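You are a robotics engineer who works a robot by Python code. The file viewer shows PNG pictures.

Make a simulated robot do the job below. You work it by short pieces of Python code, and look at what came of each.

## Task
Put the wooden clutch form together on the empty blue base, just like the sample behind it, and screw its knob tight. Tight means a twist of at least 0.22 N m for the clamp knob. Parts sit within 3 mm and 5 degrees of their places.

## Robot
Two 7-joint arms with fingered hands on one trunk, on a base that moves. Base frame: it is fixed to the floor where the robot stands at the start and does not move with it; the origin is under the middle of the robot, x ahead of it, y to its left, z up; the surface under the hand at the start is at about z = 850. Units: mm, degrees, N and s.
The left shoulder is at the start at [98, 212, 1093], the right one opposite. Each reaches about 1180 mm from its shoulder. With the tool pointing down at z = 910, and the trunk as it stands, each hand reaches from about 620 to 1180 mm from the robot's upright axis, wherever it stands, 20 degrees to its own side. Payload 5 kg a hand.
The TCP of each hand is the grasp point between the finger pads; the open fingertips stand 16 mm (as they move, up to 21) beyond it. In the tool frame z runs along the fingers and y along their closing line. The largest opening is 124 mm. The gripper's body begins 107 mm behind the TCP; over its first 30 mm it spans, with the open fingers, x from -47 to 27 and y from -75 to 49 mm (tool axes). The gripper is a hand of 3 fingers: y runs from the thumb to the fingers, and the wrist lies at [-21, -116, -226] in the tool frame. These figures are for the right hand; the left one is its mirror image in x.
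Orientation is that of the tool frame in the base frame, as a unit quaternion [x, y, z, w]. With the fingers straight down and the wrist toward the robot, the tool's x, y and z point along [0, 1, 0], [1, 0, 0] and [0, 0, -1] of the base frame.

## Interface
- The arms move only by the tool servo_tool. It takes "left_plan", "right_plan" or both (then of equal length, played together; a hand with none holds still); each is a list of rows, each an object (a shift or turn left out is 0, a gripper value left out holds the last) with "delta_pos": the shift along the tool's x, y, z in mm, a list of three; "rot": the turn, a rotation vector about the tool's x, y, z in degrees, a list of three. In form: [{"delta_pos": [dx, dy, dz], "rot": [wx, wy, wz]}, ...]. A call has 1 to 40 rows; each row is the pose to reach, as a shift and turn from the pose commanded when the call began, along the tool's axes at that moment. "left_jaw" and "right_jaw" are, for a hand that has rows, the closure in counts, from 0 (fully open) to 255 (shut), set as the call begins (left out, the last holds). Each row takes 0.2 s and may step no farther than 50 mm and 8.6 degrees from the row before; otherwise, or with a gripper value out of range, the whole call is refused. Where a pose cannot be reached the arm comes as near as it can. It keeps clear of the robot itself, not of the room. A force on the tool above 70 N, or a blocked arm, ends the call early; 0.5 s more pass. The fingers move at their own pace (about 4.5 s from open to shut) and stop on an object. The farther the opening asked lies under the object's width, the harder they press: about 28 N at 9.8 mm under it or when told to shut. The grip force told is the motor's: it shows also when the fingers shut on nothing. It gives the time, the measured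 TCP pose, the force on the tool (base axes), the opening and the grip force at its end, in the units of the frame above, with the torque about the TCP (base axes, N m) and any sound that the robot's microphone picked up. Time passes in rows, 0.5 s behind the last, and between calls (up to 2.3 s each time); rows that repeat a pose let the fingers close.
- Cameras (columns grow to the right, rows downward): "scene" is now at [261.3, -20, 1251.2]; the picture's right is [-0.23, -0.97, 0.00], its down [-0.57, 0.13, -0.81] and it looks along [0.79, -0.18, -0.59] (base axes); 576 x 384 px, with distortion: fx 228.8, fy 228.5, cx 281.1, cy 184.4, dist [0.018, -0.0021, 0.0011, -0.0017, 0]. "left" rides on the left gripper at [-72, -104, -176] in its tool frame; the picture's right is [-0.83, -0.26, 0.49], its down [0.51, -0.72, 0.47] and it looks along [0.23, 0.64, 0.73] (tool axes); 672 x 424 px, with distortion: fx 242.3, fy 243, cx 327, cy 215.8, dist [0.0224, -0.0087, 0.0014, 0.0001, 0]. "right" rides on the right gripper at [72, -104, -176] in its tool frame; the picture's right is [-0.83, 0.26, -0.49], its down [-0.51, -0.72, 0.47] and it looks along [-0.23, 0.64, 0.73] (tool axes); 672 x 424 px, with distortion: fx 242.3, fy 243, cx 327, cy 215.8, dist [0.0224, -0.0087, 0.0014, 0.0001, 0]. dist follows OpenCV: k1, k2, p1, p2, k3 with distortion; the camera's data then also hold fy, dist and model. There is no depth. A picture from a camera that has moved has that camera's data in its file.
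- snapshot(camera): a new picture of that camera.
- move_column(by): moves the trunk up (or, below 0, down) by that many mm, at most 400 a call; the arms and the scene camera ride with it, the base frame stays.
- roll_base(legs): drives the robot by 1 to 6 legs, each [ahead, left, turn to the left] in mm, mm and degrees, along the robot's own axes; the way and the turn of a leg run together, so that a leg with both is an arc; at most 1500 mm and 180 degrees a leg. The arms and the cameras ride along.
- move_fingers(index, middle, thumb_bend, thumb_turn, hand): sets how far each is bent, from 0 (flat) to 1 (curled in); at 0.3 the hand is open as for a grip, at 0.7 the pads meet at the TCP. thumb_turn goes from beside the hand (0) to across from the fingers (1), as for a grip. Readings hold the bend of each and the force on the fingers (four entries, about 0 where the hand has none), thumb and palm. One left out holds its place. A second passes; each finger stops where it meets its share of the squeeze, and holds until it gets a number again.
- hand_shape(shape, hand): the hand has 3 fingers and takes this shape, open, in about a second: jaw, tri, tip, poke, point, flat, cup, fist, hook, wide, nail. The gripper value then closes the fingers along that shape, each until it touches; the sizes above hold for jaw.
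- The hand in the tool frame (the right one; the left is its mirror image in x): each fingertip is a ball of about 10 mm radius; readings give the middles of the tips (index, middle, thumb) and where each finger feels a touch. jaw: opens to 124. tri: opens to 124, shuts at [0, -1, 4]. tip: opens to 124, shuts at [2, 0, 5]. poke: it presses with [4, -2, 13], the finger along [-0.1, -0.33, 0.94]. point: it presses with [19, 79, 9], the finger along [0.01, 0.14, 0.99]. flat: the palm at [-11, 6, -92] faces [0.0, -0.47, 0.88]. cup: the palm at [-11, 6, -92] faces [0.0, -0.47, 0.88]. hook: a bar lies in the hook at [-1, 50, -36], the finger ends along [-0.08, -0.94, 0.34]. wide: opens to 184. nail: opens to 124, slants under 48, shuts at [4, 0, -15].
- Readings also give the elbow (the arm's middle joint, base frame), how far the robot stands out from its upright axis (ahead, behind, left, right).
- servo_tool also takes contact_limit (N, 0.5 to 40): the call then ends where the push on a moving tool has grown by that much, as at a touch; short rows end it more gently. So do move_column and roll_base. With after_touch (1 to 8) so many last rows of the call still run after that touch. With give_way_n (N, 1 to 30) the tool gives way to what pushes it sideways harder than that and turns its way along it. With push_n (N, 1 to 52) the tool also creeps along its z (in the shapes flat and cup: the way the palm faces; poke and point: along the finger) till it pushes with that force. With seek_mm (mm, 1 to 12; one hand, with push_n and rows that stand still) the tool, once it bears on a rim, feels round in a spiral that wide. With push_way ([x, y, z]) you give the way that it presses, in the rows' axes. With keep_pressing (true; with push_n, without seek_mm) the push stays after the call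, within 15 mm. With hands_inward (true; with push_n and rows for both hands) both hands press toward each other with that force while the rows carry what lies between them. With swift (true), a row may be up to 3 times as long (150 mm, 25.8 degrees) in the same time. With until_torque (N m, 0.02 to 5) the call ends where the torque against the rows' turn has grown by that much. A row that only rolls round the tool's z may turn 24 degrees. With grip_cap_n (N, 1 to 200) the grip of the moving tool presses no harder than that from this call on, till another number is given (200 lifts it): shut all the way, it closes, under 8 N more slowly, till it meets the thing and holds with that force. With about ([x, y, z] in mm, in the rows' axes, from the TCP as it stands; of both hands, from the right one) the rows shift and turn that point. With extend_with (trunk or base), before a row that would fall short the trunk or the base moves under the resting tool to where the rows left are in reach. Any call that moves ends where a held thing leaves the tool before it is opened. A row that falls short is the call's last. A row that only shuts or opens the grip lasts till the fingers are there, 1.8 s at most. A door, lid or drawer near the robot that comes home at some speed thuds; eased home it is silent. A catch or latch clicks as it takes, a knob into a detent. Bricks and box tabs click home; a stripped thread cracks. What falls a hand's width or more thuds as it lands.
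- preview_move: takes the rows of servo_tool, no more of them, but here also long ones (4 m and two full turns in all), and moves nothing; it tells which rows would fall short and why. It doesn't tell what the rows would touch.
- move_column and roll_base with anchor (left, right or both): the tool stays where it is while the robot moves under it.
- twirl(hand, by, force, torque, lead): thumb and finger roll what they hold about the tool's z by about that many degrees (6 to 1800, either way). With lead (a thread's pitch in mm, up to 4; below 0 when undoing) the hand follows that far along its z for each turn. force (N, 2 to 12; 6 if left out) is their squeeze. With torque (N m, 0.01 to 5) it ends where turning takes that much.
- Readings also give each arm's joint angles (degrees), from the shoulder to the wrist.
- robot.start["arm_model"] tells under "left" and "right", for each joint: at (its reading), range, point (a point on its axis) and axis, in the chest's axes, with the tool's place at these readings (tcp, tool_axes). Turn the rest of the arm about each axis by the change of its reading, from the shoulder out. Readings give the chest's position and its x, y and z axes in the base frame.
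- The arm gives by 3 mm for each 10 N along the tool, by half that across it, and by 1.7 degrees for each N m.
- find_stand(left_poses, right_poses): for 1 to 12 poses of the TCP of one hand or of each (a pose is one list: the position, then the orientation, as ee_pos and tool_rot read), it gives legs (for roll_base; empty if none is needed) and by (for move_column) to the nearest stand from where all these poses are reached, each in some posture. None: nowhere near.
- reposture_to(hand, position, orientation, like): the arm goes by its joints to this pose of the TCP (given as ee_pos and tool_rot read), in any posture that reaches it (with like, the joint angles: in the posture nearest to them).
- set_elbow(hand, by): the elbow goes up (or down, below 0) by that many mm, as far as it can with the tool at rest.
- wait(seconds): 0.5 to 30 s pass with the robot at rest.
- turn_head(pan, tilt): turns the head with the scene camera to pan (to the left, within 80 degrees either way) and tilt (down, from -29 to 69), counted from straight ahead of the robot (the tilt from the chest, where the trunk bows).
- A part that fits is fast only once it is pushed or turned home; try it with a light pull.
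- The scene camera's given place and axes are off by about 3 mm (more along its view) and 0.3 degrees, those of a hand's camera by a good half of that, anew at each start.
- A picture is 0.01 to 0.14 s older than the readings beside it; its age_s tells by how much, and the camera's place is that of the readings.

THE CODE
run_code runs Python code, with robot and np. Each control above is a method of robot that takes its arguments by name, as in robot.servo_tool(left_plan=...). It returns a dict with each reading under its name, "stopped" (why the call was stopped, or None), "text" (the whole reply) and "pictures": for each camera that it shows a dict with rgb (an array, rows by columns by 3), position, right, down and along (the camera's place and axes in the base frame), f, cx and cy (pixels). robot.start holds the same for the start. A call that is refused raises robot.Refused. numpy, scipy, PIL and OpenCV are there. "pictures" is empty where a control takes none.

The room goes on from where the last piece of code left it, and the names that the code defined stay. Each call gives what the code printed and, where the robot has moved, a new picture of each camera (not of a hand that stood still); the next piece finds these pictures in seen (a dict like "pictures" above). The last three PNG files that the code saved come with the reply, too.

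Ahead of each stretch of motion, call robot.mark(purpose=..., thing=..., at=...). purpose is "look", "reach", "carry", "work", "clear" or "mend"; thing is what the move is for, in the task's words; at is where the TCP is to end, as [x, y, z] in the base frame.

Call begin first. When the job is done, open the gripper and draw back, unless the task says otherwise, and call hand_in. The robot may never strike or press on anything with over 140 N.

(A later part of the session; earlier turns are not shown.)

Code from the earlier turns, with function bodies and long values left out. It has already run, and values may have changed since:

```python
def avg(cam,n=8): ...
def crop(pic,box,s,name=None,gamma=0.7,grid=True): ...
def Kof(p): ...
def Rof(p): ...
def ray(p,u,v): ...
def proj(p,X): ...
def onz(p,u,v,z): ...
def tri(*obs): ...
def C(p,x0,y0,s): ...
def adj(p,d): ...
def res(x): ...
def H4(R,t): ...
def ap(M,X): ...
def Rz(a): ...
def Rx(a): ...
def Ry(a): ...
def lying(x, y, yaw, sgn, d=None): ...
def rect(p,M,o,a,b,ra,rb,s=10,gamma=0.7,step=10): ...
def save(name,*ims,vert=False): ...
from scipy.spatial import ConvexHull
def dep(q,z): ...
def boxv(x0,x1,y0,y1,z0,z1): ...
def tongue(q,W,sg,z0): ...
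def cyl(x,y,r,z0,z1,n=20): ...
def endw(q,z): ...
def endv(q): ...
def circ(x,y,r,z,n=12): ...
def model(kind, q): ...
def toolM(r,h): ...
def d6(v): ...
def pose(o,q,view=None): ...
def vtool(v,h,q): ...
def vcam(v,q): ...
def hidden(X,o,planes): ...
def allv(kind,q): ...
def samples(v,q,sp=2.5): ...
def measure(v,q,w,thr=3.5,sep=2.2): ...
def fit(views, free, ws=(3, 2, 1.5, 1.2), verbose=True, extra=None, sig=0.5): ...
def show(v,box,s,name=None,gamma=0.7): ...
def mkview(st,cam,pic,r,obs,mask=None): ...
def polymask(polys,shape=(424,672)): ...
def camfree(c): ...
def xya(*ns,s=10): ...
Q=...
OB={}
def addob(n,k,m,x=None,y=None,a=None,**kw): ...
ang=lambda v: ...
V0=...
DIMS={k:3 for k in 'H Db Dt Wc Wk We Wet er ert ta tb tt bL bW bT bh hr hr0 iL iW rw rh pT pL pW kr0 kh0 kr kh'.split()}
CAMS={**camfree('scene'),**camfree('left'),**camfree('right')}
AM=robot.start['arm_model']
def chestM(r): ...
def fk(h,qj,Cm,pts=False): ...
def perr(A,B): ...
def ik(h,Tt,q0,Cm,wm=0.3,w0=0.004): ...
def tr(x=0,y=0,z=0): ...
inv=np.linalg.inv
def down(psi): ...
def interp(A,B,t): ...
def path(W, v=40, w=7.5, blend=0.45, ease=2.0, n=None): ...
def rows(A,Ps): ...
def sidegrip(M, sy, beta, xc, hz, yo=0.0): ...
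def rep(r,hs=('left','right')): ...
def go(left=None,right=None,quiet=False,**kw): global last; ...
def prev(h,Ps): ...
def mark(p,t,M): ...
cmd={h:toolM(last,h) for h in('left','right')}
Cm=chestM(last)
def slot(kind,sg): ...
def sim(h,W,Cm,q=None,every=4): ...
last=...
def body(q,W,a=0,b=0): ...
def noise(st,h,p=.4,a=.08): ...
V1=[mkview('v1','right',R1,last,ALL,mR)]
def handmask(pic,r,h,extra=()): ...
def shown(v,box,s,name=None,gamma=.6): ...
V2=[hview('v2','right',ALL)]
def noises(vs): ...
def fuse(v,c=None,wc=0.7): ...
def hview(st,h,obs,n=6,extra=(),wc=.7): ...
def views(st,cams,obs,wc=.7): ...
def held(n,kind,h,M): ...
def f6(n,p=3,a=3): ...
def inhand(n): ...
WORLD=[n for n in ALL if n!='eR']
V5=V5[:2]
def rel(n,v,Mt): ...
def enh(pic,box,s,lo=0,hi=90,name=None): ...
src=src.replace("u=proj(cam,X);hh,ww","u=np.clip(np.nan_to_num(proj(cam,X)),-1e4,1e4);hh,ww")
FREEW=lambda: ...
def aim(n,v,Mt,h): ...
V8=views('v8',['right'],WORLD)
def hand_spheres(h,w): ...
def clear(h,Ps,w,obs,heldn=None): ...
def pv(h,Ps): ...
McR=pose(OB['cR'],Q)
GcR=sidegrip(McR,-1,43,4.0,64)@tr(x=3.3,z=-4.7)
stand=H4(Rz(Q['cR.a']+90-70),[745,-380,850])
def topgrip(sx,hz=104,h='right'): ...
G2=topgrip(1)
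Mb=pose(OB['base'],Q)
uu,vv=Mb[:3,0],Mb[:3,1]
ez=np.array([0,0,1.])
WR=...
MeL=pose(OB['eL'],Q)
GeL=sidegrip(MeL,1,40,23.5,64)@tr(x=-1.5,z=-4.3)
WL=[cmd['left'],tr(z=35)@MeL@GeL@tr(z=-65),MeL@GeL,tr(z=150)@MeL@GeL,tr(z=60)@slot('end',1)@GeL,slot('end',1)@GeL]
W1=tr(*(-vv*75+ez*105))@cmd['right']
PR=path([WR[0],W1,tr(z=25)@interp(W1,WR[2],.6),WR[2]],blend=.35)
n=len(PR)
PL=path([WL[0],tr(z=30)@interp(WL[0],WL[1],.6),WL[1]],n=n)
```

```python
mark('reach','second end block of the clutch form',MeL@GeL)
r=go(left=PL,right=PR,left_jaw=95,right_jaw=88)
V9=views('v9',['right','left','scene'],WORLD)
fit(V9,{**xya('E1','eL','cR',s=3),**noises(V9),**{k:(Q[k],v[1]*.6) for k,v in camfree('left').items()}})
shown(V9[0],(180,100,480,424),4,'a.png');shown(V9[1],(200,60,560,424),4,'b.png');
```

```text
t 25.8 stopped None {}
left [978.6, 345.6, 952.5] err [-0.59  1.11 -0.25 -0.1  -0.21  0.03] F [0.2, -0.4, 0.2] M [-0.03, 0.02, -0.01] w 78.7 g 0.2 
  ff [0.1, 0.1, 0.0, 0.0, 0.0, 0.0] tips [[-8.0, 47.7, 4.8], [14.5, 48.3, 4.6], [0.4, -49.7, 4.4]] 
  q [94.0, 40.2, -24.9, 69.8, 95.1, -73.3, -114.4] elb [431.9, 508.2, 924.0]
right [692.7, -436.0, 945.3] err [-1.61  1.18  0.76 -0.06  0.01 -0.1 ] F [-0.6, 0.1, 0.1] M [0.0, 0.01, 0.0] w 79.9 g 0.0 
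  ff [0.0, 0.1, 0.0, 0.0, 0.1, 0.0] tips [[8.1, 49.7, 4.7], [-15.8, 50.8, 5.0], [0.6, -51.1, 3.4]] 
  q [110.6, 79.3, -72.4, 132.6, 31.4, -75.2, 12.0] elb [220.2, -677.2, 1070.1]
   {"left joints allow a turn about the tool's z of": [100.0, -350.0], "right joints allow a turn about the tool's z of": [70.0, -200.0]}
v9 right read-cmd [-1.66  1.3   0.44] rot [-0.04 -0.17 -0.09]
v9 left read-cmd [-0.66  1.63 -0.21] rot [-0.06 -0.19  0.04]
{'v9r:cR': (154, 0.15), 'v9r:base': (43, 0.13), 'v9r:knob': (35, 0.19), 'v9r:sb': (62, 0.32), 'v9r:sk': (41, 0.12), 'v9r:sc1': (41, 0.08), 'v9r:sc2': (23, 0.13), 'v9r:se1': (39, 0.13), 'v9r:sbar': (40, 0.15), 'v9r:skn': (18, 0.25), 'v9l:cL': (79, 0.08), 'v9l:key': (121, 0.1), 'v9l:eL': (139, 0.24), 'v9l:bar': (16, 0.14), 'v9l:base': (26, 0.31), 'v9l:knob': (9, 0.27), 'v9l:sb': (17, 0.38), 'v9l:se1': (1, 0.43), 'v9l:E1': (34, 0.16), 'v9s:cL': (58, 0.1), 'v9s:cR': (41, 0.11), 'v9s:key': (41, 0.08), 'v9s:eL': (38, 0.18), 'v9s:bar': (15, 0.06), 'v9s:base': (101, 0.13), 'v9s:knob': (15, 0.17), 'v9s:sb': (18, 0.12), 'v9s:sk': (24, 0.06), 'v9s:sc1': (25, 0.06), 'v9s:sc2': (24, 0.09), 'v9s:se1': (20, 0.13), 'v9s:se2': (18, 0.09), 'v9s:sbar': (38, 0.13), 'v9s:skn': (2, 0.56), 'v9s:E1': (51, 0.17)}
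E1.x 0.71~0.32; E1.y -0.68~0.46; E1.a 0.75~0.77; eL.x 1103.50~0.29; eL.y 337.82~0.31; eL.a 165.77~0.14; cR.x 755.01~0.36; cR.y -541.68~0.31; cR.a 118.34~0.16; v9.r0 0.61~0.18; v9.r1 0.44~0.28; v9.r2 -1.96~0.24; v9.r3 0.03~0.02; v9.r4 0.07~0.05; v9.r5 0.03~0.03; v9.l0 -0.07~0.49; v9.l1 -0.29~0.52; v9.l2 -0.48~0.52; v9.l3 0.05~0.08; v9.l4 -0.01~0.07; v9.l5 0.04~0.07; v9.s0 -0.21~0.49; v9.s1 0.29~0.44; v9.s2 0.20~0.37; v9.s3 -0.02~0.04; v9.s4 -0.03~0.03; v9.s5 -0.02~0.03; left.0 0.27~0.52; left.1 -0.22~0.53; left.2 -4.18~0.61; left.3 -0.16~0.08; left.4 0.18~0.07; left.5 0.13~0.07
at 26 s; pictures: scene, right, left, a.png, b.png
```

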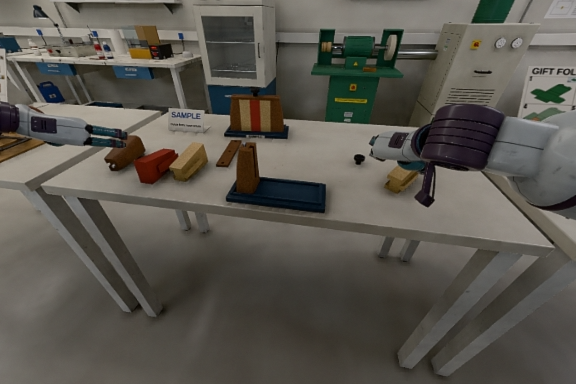

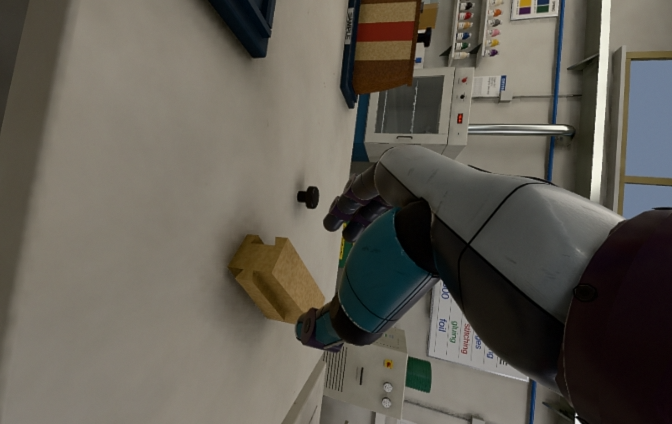

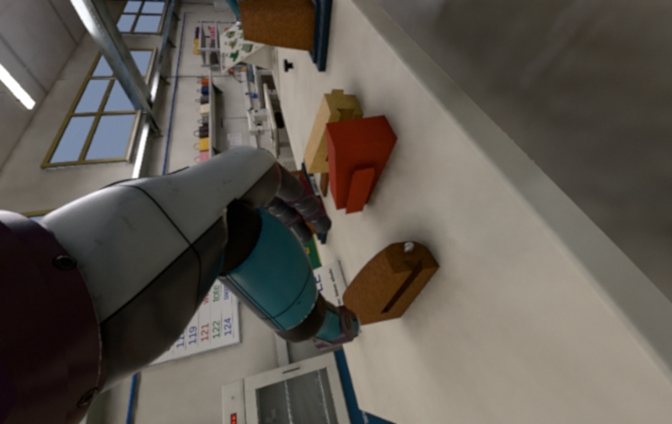

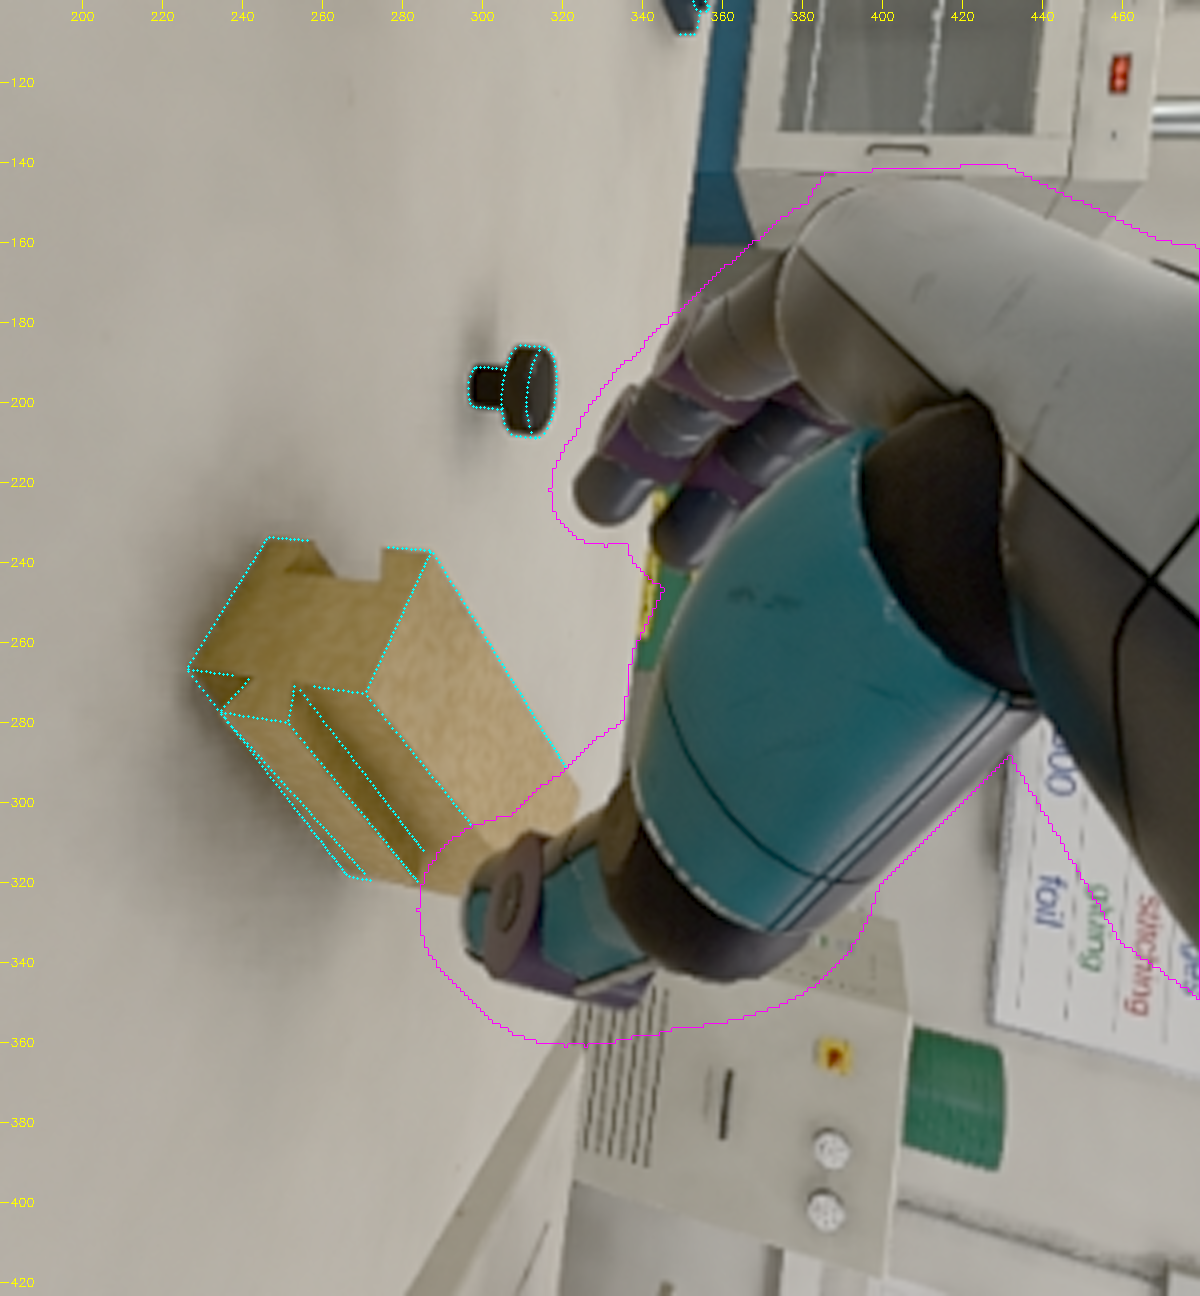

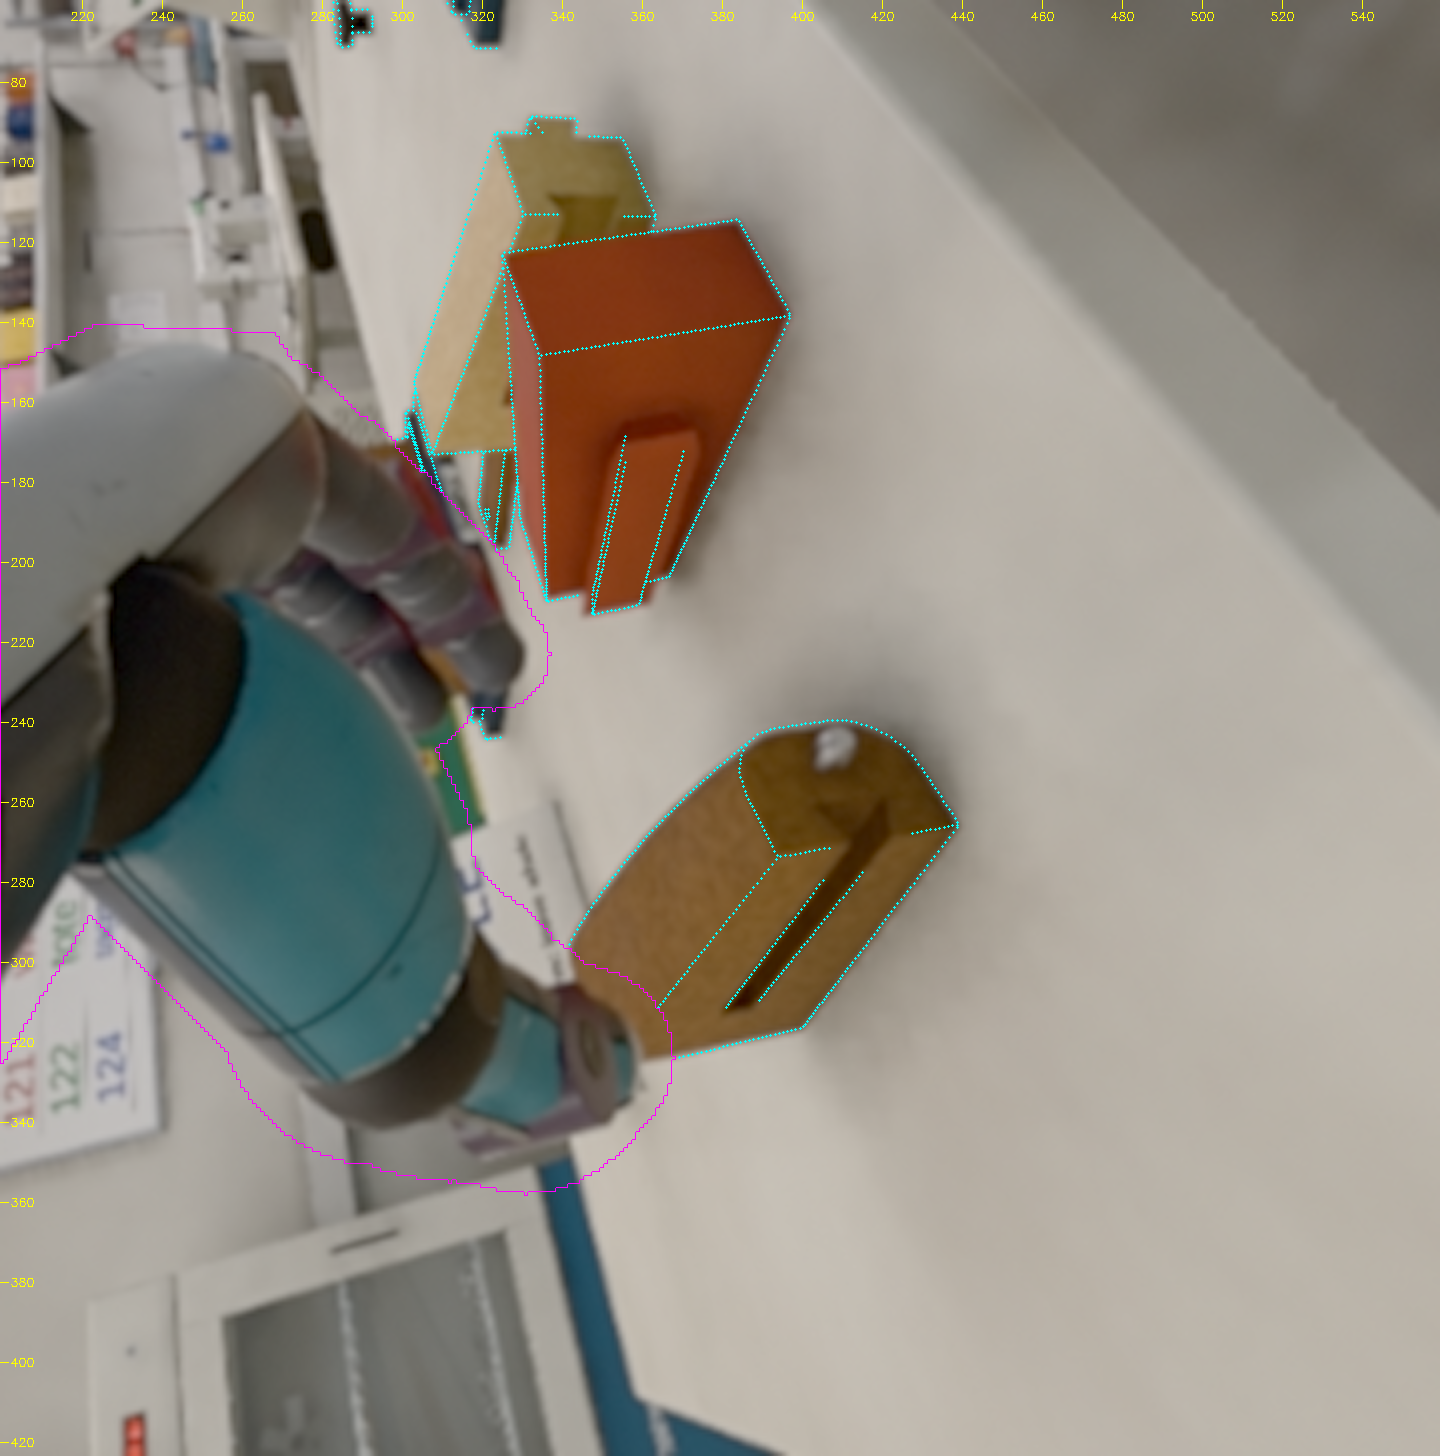

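```python
cR_,cL_=vcam(V9[0],Q),vcam(V9[1],Q)
save('a.png',rect(cR_,pose(OB['cR'],Q),[0,0,125],[1,0,0],[0,-1,0],(-28,36),(-30,30),9,.6,5),rect(cL_,pose(OB['cL'],Q),[0,0,125],[1,0,0],[0,-1,0],(-28,36),(-30,30),9,.6,5),rect(cL_,pose(OB['eL'],Q),[0,0,125],[1,0,0],[0,-1,0],(-10,40),(-30,30),9,.45,5))
save('b.png',rect(cL_,pose(OB['key'],Q),[-29.5,0,0],[0,0,1],[0,1,0],(0,140),(-30,30),9,.6),rect(cL_,pose(OB['eL'],Q),[0,0,0],[0,0,1],[0,1,0],(0,140),(-30,30),9,.5),rect(vcam(V5[0],Q),pose(OB['cL'],Q),[29.5,0,0],[0,0,1],[0,1,0],(0,140),(-30,30),9,.9),vert=True)
save('c.png',enh(V9[0]['pic'],(220,225,300,325),9,10,130),enh(V9[1]['pic'],(370,230,445,325),9,0,70))
```

```text
at 26 s; pictures: a.png, b.png, c.png
```

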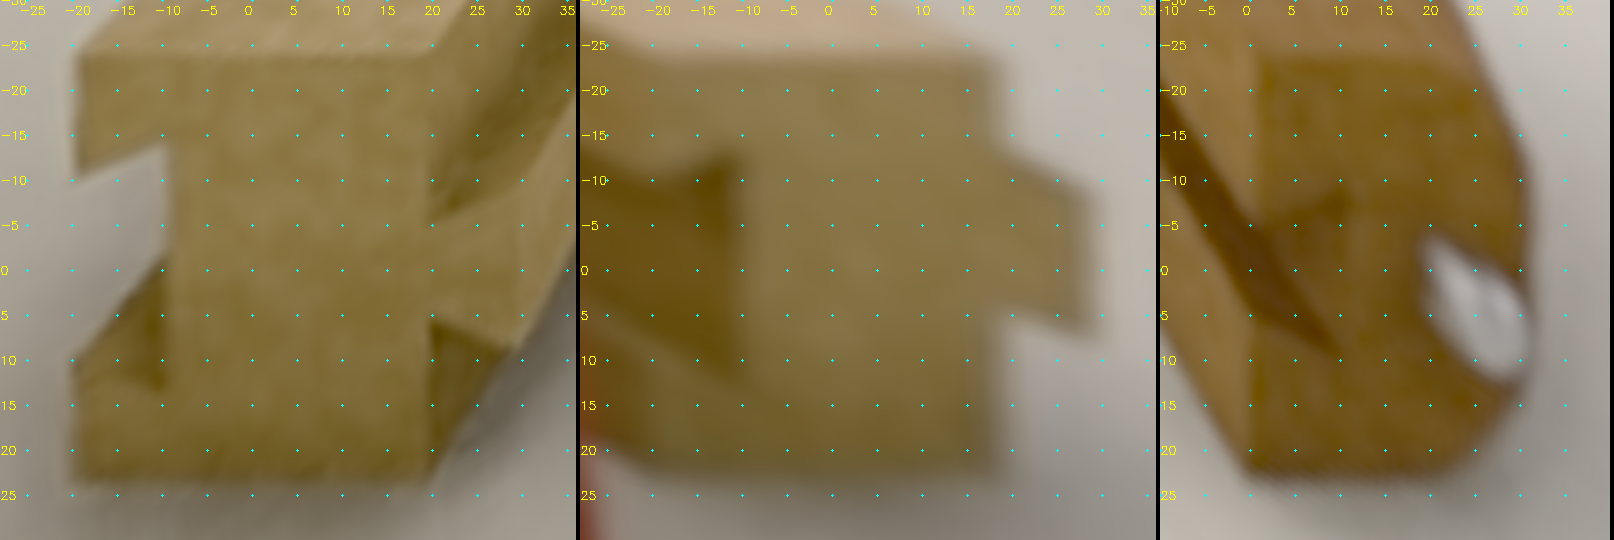

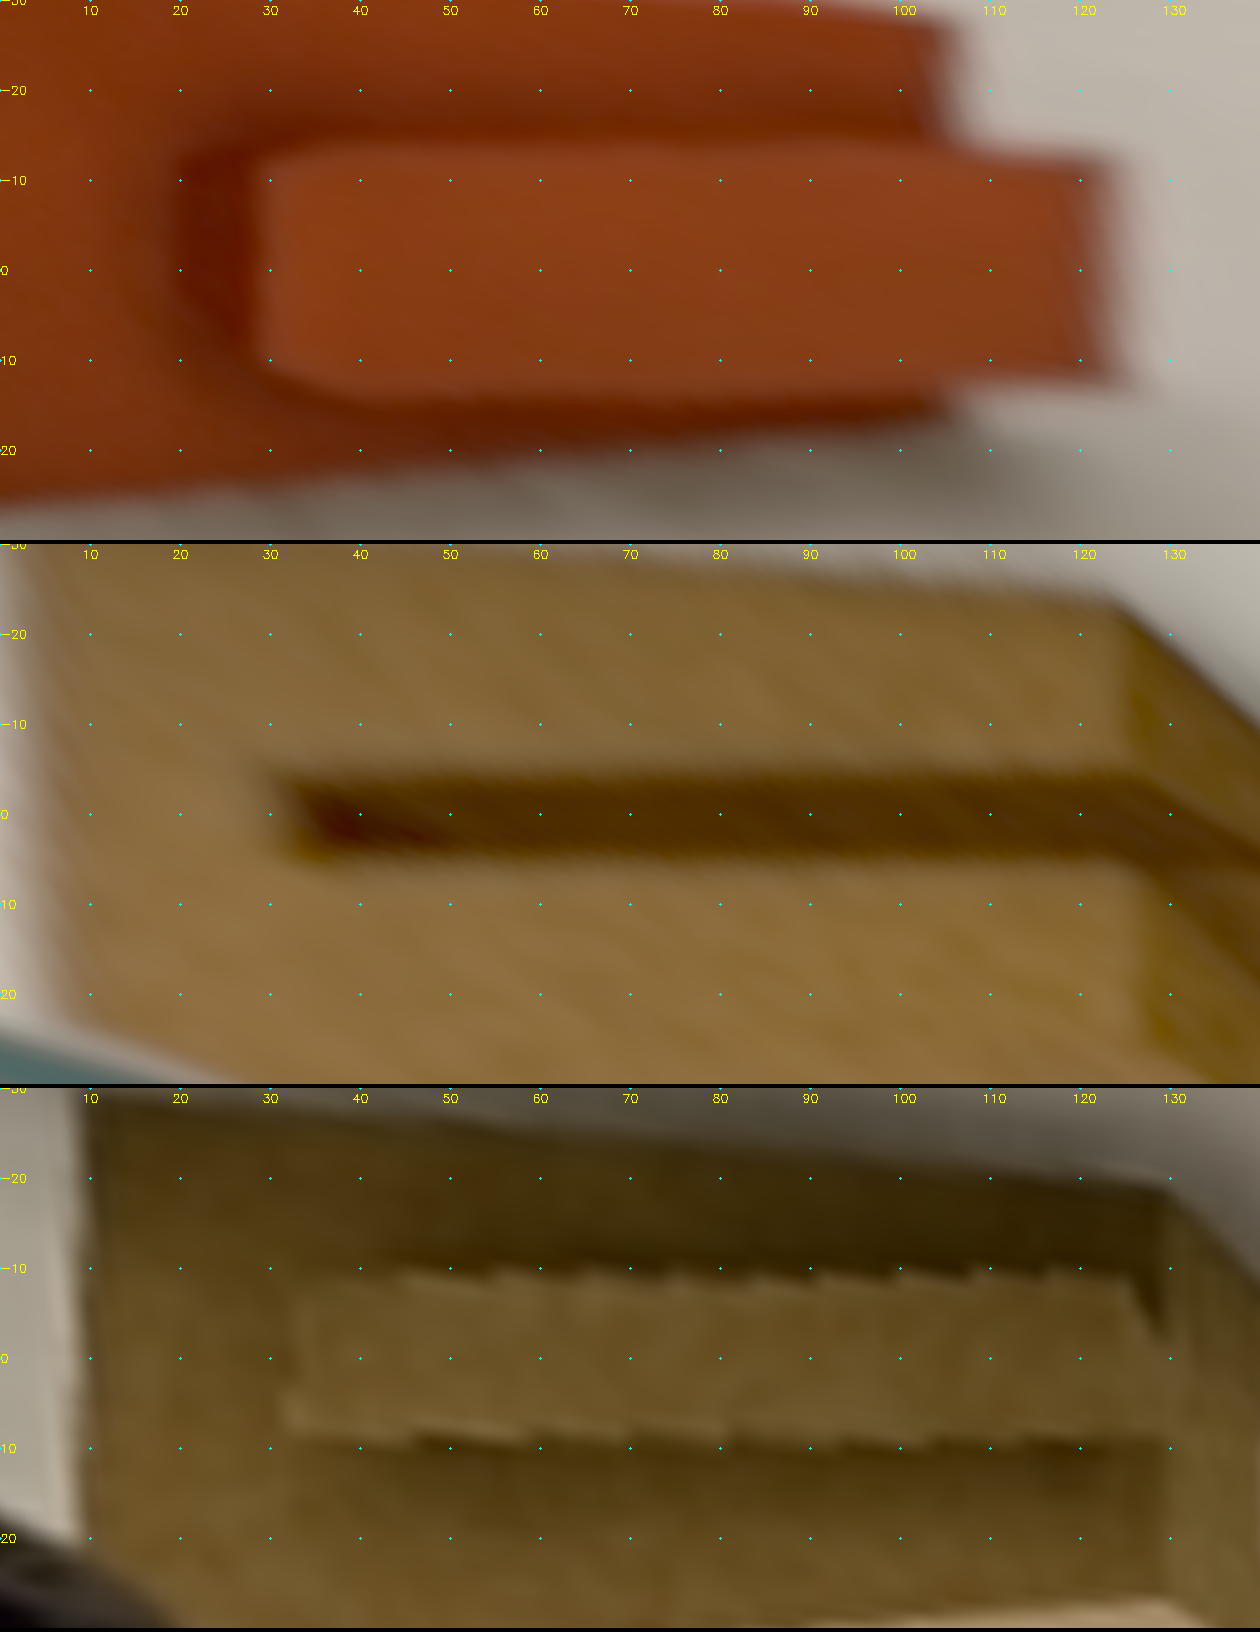

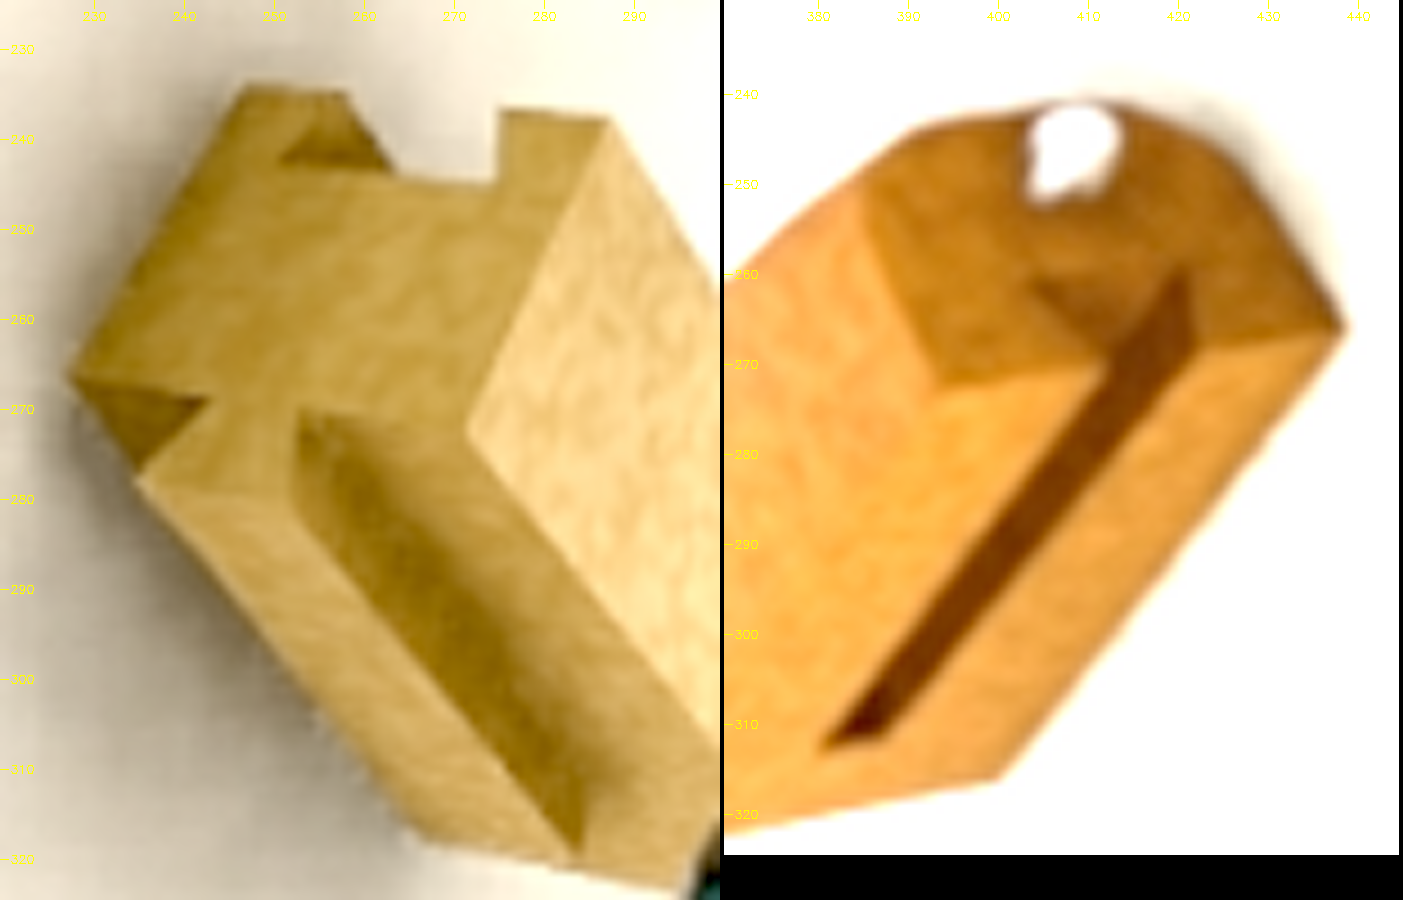

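```python
src=src.replace("def tongue(q,W,sg,z0): return np.array([[sg*x,s*h,z] for x,h in((W/2,q['ta']),(W/2+q['tt'],q['tb']))","def tongue(q,W,sg,z0,e=0): return np.array([[sg*x,s*(h+e),z] for x,h in((W/2,q['ta']),(W/2+q['tt'],q['tb']))")
old=src[src.index("    if kind=='cheek':"):src.index("    if kind=='bar':")]
new='''    def gr(x,a):
        d=q['gd'];b=a+q['gs']
        return [([x,s*a,33],[x,s*a,H]) for s in(-1,1)]+[([x,s*a,H],[x+d,s*b,H]) for s in(-1,1)]+[([x+d,-b,H],[x+d,b,H])]
    if kind=='cheek':
        W=q['Wc']
        return [body(q,W),tongue(q,W,1,q['tz'])],gr(-W/2,q['gc']),lambda X:((X[:,2]>H-.2)&(((abs(X[:,0]+W/2)<.2)&(abs(X[:,1])<10))|((abs(X[:,0]-W/2)<.2)&(abs(X[:,1])<6))))|((X[:,0]>W/2-.1)&(abs(X[:,1])<11)&(abs(X[:,2]-q['tz'])<8))
    if kind=='key':
        W=q['Wk']
        return [body(q,W),tongue(q,W,1,q['tz'],q['ke']),tongue(q,W,-1,q['tz'],q['ke']),cyl(0,0,q['sr'],H,H+q['sh'])],[],lambda X:((abs(X[:,1])<10)&(X[:,2]>H-.2)&(abs(abs(X[:,0])-W/2)<.2))|((abs(X[:,0])>W/2-.1)&(abs(X[:,1])<16)&(abs(X[:,2]-q['tz'])<8))|((X[:,2]>H-.1)&(np.hypot(X[:,0],X[:,1])<6))
    if kind=='end':
        return [endv(q),cyl(q['px'],0,q['pr'],H,H+q['ph'])],gr(0,q['ga']),lambda X:((abs(X[:,1])<5.5)&(X[:,2]>H-.2)&((X[:,0]<.2)|(abs(X[:,0]-q['px'])<5)))
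'''
src=src.replace(old,new)
src=src.replace("        ok=(sc.max(1)>0)&(b>thr)&~close\n","        ok=(sc.max(1)>0)&(b>thr)&~close\n        l0,l1=pr[r,np.maximum(i-6,0),0],pr[r,np.minimum(i+6,len(k)-1),0];ct=(l1-l0)/(l1+l0+5)\n").replace("w=np.clip(b[ok]/15,.3,1))","w=np.clip(b[ok]/15,.3,1),ct=ct[ok])")
src=src.replace("e=((proj(cam,X)-s['m'])*s['nr']).sum(1)","e=((proj(cam,X)-s['m'])*s['nr']).sum(1)-s['ct']*q[v['cam']+'.b']")
exec(src);open('fitlib.py','w').write(src)
Q.update(ta=5.,tb=9.,tt=9.7,tz=30.,ke=4.5,gc=10.,ga=5.3,gd=10.5,gs=4.,px=22.,pr=3.7,ph=8.,**{'left.b':0.,'right.b':0.,'scene.b':0.})
DIMS.update(ke=1,gc=1,gd=1,gs=1)
CAMS.update({c+'.b':(0,.5) for c in('left','right','scene')})
V9[2]['mask']=polymask([[(365,130),(576,90),(576,215),(410,210),(415,172),(368,162)],[(0,100),(145,132),(145,148),(0,150)]],(384,576))
VS=V0+V1+V2+V5[:1]+V8+V9;V5[0]['skip']=['h1']
fit(VS,{**FREEW(),**noises(VS),**xya('E1',s=2)},ws=(2,1.5,1.2))
```

```text
{'v0s:cL': (53, 0.07), 'v0s:cR': (54, 0.06), 'v0s:key': (57, 0.09), 'v0s:eR': (43, 0.11), 'v0s:eL': (40, 0.13), 'v0s:bar': (15, 0.05), 'v0s:base': (108, 0.12), 'v0s:knob': (7, 0.18), 'v0s:sb': (18, 0.17), 'v0s:sk': (24, 0.04), 'v0s:sc1': (25, 0.06), 'v0s:sc2': (24, 0.08), 'v0s:se1': (20, 0.13), 'v0s:se2': (18, 0.07), 'v0s:sbar': (39, 0.13), 'v0s:skn': (3, 0.21), 'v0r:cL': (82, 0.17), 'v0r:cR': (66, 0.19), 'v0r:key': (16, 0.31), 'v0r:eR': (99, 0.21), 'v0r:bar': (77, 0.07), 'v0r:base': (328, 0.22), 'v0r:knob': (16, 0.18), 'v0r:sb': (16, 0.1), 'v0r:sk': (28, 0.06), 'v0r:sc1': (28, 0.06), 'v0r:sc2': (28, 0.07), 'v0r:se1': (27, 0.11), 'v0r:se2': (23, 0.07), 'v0r:sbar': (39, 0.07), 'v0r:skn': (25, 0.09), 'v0l:cL': (73, 0.07), 'v0l:key': (125, 0.14), 'v0l:eL': (24, 0.32), 'v0l:bar': (77, 0.11), 'v0l:base': (150, 0.17), 'v0l:sb': (45, 0.07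), 'v0l:sk': (38, 0.08), 'v0l:sc1': (32, 0.12), 'v0l:sc2': (35, 0.07), 'v0l:se1': (21, 0.1), 'v0l:se2': (32, 0.12), 'v0l:sbar': (29, 0.11), 'v1r:cL': (105, 0.12), 'v1r:cR': (9, 0.07), 'v1r:key': (48, 0.06), 'v1r:eR': (83, 0.25), 'v1r:eL': (36, 0.11), 'v1r:bar': (18, 0.1), 'v1r:base': (222, 0.19), 'v1r:knob': (21, 0.15), 'v1r:sb': (13, 0.15), 'v1r:sk': (33, 0.07), 'v1r:sc1': (29, 0.09), 'v1r:sc2': (34, 0.06), 'v1r:se1': (25, 0.08), 'v1r:se2': (32, 0.06), 'v1r:sbar': (53, 0.1), 'v1r:skn': (35, 0.17), 'v2r:cL': (108, 0.09), 'v2r:cR': (33, 0.07), 'v2r:key': (34, 0.1), 'v2r:eR': (157, 0.31), 'v2r:eL': (33, 0.09), 'v2r:bar': (111, 0.08), 'v2r:base': (218, 0.12), 'v2r:knob': (11, 0.18), 'v2r:sb': (124, 0.14), 'v2r:sk': (46, 0.08), 'v2r:sc1': (51, 0.06), 'v2r:sc2': (42, 0.07), 'v2r:se1': (50, 0.09), 'v2r:se2': (33, 0.07), 'v2r:sbar': (12, 0.36), 'v5r:cL': (142, 0.1), 'v5r:key': (44, 0.13), 'v5r:eL': (39, 0.15), 'v5r:bar': (2, 0.11), 'v5r:base': (398, 0.09), 'v5r:sb': (65, 0.25), 'v5r:sk': (8, 0.07), 'v5r:sc1': (33, 0.09), 'v5r:se1': (43, 0.11), 'v5r:sbar': (22, 0.11), 'v8r:cL': (108, 0.1), 'v8r:key': (45, 0.16), 'v8r:eL': (32, 0.17), 'v8r:bar': (2, 0.17), 'v8r:base': (364, 0.1), 'v8r:sb': (40, 0.27), 'v8r:sc1': (28, 0.12), 'v8r:se1': (48, 0.09), 'v8r:sbar': (15, 0.1), 'v8r:skn': (5, 0.15), 'v8r:E1': (131, 0.09), 'v9r:cR': (165, 0.08), 'v9r:base': (46, 0.06), 'v9r:knob': (39, 0.13), 'v9r:sb': (61, 0.31), 'v9r:sk': (43, 0.14), 'v9r:sc1': (42, 0.07), 'v9r:sc2': (23, 0.13), 'v9r:se1': (38, 0.09), 'v9r:sbar': (41, 0.13), 'v9r:skn': (22, 0.25), 'v9l:cL': (89, 0.07), 'v9l:key': (162, 0.1), 'v9l:eL': (159, 0.18), 'v9l:bar': (15, 0.12), 'v9l:base': (26, 0.15), 'v9l:knob': (8, 0.2), 'v9l:sb': (16, 0.32), 'v9l:E1': (37, 0.11), 'v9s:cL': (54, 0.06), 'v9s:cR': (29, 0.08), 'v9s:key': (57, 0.1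), 'v9s:eL': (22, 0.15), 'v9s:bar': (15, 0.05), 'v9s:base': (100, 0.13), 'v9s:knob': (16, 0.14), 'v9s:sb': (18, 0.12), 'v9s:sk': (24, 0.05), 'v9s:sc1': (25, 0.06), 'v9s:sc2': (24, 0.06), 'v9s:se1': (20, 0.13), 'v9s:se2': (18, 0.07), 'v9s:sbar': (38, 0.12), 'v9s:skn': (3, 0.21), 'v9s:E1': (50, 0.14)}
H 125.07~0.16; Db 70.16~0.12; Dt 48.10~0.10; Wc 39.76~0.09; Wk 39.84~0.13; We 49.14~0.25; Wet 32.28~0.26; er 16.18~0.56; ert 16.00~0.54; ta 4.57~0.23; tb 9.00~0.08; tt 9.77~0.09; bL 187.56~0.45; bW 39.77~0.19; bT 9.90~0.11; bh 81.71~0.42; hr 4.95~0.30; hr0 3.77~3.00; iL 222.93~0.32; iW 72.78~0.18; rw 7.46~0.10; rh 7.99~0.06; pT 15.86~0.09; pL 259.72~0.43; pW 109.86~0.36; kr0 8.44~0.26; kh0 17.12~0.26; kr 17.47~0.12; kh 27.15~0.19; ep 2.11~0.07; gap 0.13~0.06; ga 5.65~0.11; cw 1.54~0.10; pr_ 2.82~0.34; ke 4.52~0.16; gc 10.01~0.37; gd 10.55~0.21; gs 4.00~0.60; scene.0 -2.71~0.83; scene.1 1.67~0.72; scene.2 3.80~0.87; scene.3 -0.16~0.08; scene.4 -0.15~0.09; scene.5 -0.17~0.07; left.0 0.58~0.57; left.1 -0.10~0.56; left.2 -3.08~0.72; left.3 -0.09~0.08; left.4 0.15~0.07; left.5 0.10~0.07; right.0 -0.61~0.41; right.1 -0.22~0.44; right.2 -1.81~0.53; right.3 0.05~0.05; right.4 0.03~0.04; right.5 0.14~0.05; left.b 0.51~0.07; right.b 0.08~0.03; scene.b 0.09~0.04; zt 849.96~0.37; cL.x 986.41~0.40; cL.y 90.89~0.50; cL.a 150.06~0.12; cR.x 754.89~0.57; cR.y -542.75~0.62; cR.a 118.29~0.13; key.x 891.35~0.41; key.y 243.83~0.53; key.a -25.96~0.15; eR.x 688.08~0.44; eR.y -325.50~0.48; eR.a -31.19~0.17; eL.x 1103.08~0.53; eL.y 337.20~0.66; eL.a 165.75~0.12; bar.x 1020.72~0.45; bar.y -1.58~0.51; bar.a -18.50~0.11; base.x 750.24~0.36; base.y -119.04~0.39; base.a -113.19~0.06; sb.x 1182.37~0.50; sb.y -125.55~0.59; sb.a -107.68~0.07; knob.x 853.72~0.46; knob.y -418.83~0.56; v0.s0 -0.09~0.53; v0.s1 0.03~0.51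; v0.s2 -0.04~0.48; v0.s3 -0.02~0.07; v0.s4 -0.01~0.07; v0.s5 -0.01~0.07; v0.r0 -0.35~0.45; v0.r1 0.62~0.38; v0.r2 -0.64~0.43; v0.r3 -0.01~0.05; v0.r4 0.08~0.05; v0.r5 -0.05~0.05; v0.l0 -0.04~0.50; v0.l1 -0.05~0.53; v0.l2 0.36~0.50; v0.l3 0.01~0.08; v0.l4 0.03~0.07; v0.l5 0.01~0.07; v1.r0 0.72~0.40; v1.r1 0.04~0.30; v1.r2 -0.02~0.41; v1.r3 -0.09~0.06; v1.r4 0.04~0.05; v1.r5 0.02~0.04; v2.r0 -0.39~0.39; v2.r1 -1.05~0.28; v2.r2 0.39~0.37; v2.r3 0.06~0.06; v2.r4 -0.03~0.05; v2.r5 0.06~0.04; v5.r0 0.02~0.35; v5.r1 -0.15~0.36; v5.r2 0.26~0.35; v5.r3 -0.02~0.05; v5.r4 -0.01~0.05; v5.r5 0.02~0.04; v8.r0 -0.06~0.36; v8.r1 0.07~0.35; v8.r2 0.88~0.35; v8.r3 -0.01~0.05; v8.r4 -0.10~0.05; v8.r5 -0.05~0.04; v9.r0 0.24~0.35; v9.r1 0.36~0.32; v9.r2 -0.95~0.43; v9.r3 0.03~0.05; v9.r4 0.04~0.06; v9.r5 0.04~0.04; v9.l0 -0.14~0.49; v9.l1 -0.15~0.54; v9.l2 -0.51~0.49; v9.l3 0.04~0.08; v9.l4 -0.02~0.07; v9.l5 0.02~0.07; v9.s0 -0.16~0.53; v9.s1 0.12~0.51; v9.s2 0.13~0.48; v9.s3 -0.01~0.07; v9.s4 -0.01~0.07; v9.s5 -0.01~0.07; E1.x 0.22~0.20; E1.y -0.16~0.22; E1.a 0.30~0.15
at 26 s; pictures: none, as the robot has not moved
```

```python
def comp(v,h): return tr(*(v['cmd'][:3,3]-vtool(v,h,Q)[:3,3]))
MeL=pose(OB['eL'],Q);GeL=sidegrip(MeL,1,40,23.0,64)@tr(x=-1.5,y=1.0,z=-4.3)
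B=comp(V9[1],'left')@MeL@GeL
Pth=path([cmd['left'],tr(z=8)@B@tr(z=-30),B],v=22);clear('left',Pth,78,WORLD)
mark('reach','second end block of the clutch form',B)
r=go(left=Pth)
if not r['stopped']: r=go(left=[B],left_jaw=255)
print(ap(inv(MeL)@B,last['left_fingertips']))
```

```text
left 7 {'key': (27.8, 'row', 0, 's', 1), 'eL': (13.4, 'row', 5, 's', 23), 'table': 10.6}
t 27.6 stopped None {}
left [1030.1, 330.1, 880.6] err [-1.68  0.15  0.2  -0.03 -0.05  0.12] F [1.1, -0.2, 0.0] M [0.03, -0.02, 0.02] w 78.7 g 0.0 
  ff [0.0, 0.0, 0.0, 0.0, 0.1, 0.1] tips [[-8.0, 47.7, 4.8], [14.5, 48.3, 4.6], [0.4, -49.7, 4.4]] 
  q [95.2, 33.7, -26.0, 57.2, 93.2, -71.2, -123.8] elb [462.4, 464.3, 912.6]
   {"left joints allow a turn about the tool's z of": [90.0, -340.0]}
t 30.1 stopped None {}
left [1031.3, 330.8, 880.3] err [-0.48  0.85 -0.1   0.07 -0.06  0.17] F [1.2, -0.4, -0.7] M [0.01, -0.05, -0.02] w 34.1 g 27.8 
  ff [18.3, 9.1, 0.1, 0.1, 28.4, 0.0] tips [[-9.0, 23.5, 4.8], [14.4, 26.3, 5.9], [0.9, -30.6, 2.9]] 
  q [95.2, 33.7, -26.0, 57.3, 93.1, -71.1, -123.7] elb [462.4, 464.3, 912.6]
   {'left_mean force': [0.09, -0.01, -0.03], 'left_touch': [[-7.7, 18.2, 4.6], [16.0, 19.4, 4.5], [0.3, -26.5, 2.5]], 'right_mean force': [-0.16, -0.01, -0.12], "left joints allow a turn about the tool's z of": [90.0, -340.0]}
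[[48.07 -8.56 69.57]
 [50.87  8.66 53.68]
 [-6.03  0.25 64.66]]
at 30 s; pictures: scene, left
```

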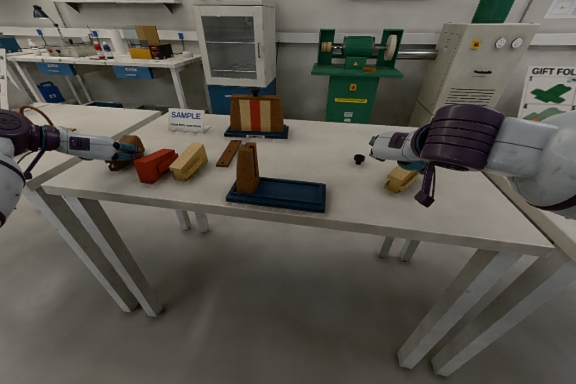

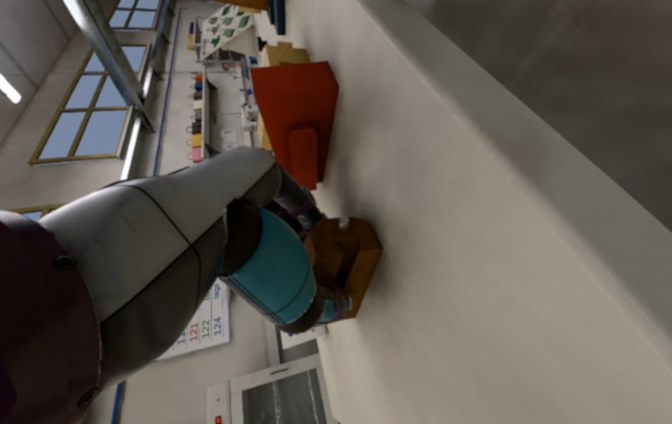

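```python
def dik(h,Ps,q,Cm,A=None):
    q=np.array(q,float);out=[];A=A if A is not None else cmd[h];E=inv(A)@fk(h,q,Cm);rg=np.array(AM[h]['range'])
    for B in Ps:
        for t in(.5,1):
            Tt=interp(A,B,t)@E
            for it in range(3):
                T0=fk(h,q,Cm);J=np.array([perr(fk(h,q+.01*np.eye(7)[i],Cm),T0)/.01 for i in range(7)]).T
                q=np.clip(q+np.linalg.pinv(J)@perr(Tt,T0),rg[:,0],rg[:,1])
        out.append(q.copy());A=B
    return out
print(dik('left',PL,robot.start['left_joint angles'],Cm,WL[0])[-1],V9[1]['r']['left_joint angles'])
print(dik('right',PR,V8[0]['r']['right_joint angles'],Cm,WR[0])[-1],V9[1]['r']['right_joint angles'])
def armclear(h,Ps,obs,q=None,A=None):
    Cm=chestM(last);qs=dik(h,Ps,last[h+'_joint angles'] if q is None else q,Cm,A);X=[]
    ds=np.array([0,50,100,130,160,190,220,270,330,390,440]);rs=np.array([58,48,58,72,74,72,55,45,55,62,65])
    for q in qs:
        P_=fk(h,q,Cm,True)[1];a=P_[4]-P_[5];a/=np.linalg.norm(a);X.append(P_[5]+ds[:,None]*a)
    X=np.array(X);o={}
    for n in obs:
        M=pose(OB[n],Q);d=1e9*np.ones(X.shape[:2])
        for V in model(OB[n]['k'],Q)[0]:
            E=ConvexHull(ap(M,V)).equations;d=np.minimum(d,(X@E[:,:3].T+E[:,3]).max(2)-rs)
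        if d.min()<60: i=np.unravel_index(d.argmin(),d.shape);o[n]=(round(float(d.min())),'row',int(i[0]),'at',int(ds[i[1]]))
    rg=np.array(AM[h]['range']);qs=np.array(qs)
    print(' arm',o,'lowest',round((X[:,:,2]-rs).min()),'q',qs[-1].round(),'margin',np.minimum(qs-rg[:,0],rg[:,1]-qs).min(0).round(),'elb',P_[3].round());return qs[-1]
WORLD.remove('eL');held('h2','end','left',inv(GeL))
V10=views('v10',['left'],WORLD+['h2']);fit(V10,{**f6('h2',2,2),**noises(V10)})
shown(V10[0],(280,190,400,340),7,'a.png',.5)
Tg=slot('end',1)@inv(inhand('h2'));A=cmd['left']
m1=tr(z=130)@interp(A,Tg,.08);m2=interp(A,Tg,.62);m2[:3,3]=[900,-90,1030]
Pth=path([A,m1,m2,tr(z=85)@Tg,tr(z=30)@Tg],v=36,w=7)
clear('left',Pth,36,WORLD,'h2');armclear('left',Pth,WORLD);armclear('left',Pth+[Tg],WORLD);pv('left',Pth+[Tg])
```

```text
[  93.34   38.32  -21.5    69.11   92.31  -75.55 -114.58] [94.0, 40.2, -24.9, 69.8, 95.1, -73.3, -114.4]
[112.72  79.46 -74.47 132.37  32.07 -74.92  11.76] [110.6, 79.3, -72.4, 132.6, 31.4, -75.2, 12.0]
v10 left read-cmd [-0.4   1.79 -0.36] rot [ 0.08 -0.15  0.11]
{'v10l:cL': (46, 0.11), 'v10l:cR': (6, 0.15), 'v10l:key': (127, 0.09), 'v10l:base': (17, 0.3), 'v10l:knob': (14, 0.27), 'v10l:E1': (10, 0.26), 'v10l:h2': (98, 0.1)}
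h2.0 -0.01~0.17; h2.1 -0.80~0.66; h2.2 2.07~1.11; h2.3 1.01~0.43; h2.4 -0.02~0.18; h2.5 1.08~0.48; v10.l0 -0.24~0.12; v10.l1 -0.39~0.31; v10.l2 -1.30~0.18; v10.l3 0.02~0.04; v10.l4 -0.05~0.06; v10.l5 -0.01~0.03
left 24 {'cL': (30.1, 'row', 11, 's', 1537), 'key': (25.4, 'row', 1, 's', 7), 'base': (22.0, 'row', 23, 's', 204), 'E1': (25.2, 'row', 18, 's', 218), 'table': 0.9}
 arm {'E1': (9, 'row', 23, 'at', 190)} lowest 827 q [ 117.   -9.  -56.   39.  110. -115.  -38.] margin [44. 13. 91. 28. 54.  0. 50.] elb [ 564.  108. 1040.]
 arm {'E1': (-15, 'row', 24, 'at', 190)} lowest 827 q [ 115.   -9.  -57.   39.  109. -114.  -39.] margin [44. 13. 90. 28. 54.  0. 50.] elb [ 562.  110. 1024.]
every row is in reach
at 30 s; pictures: scene, a.png
```

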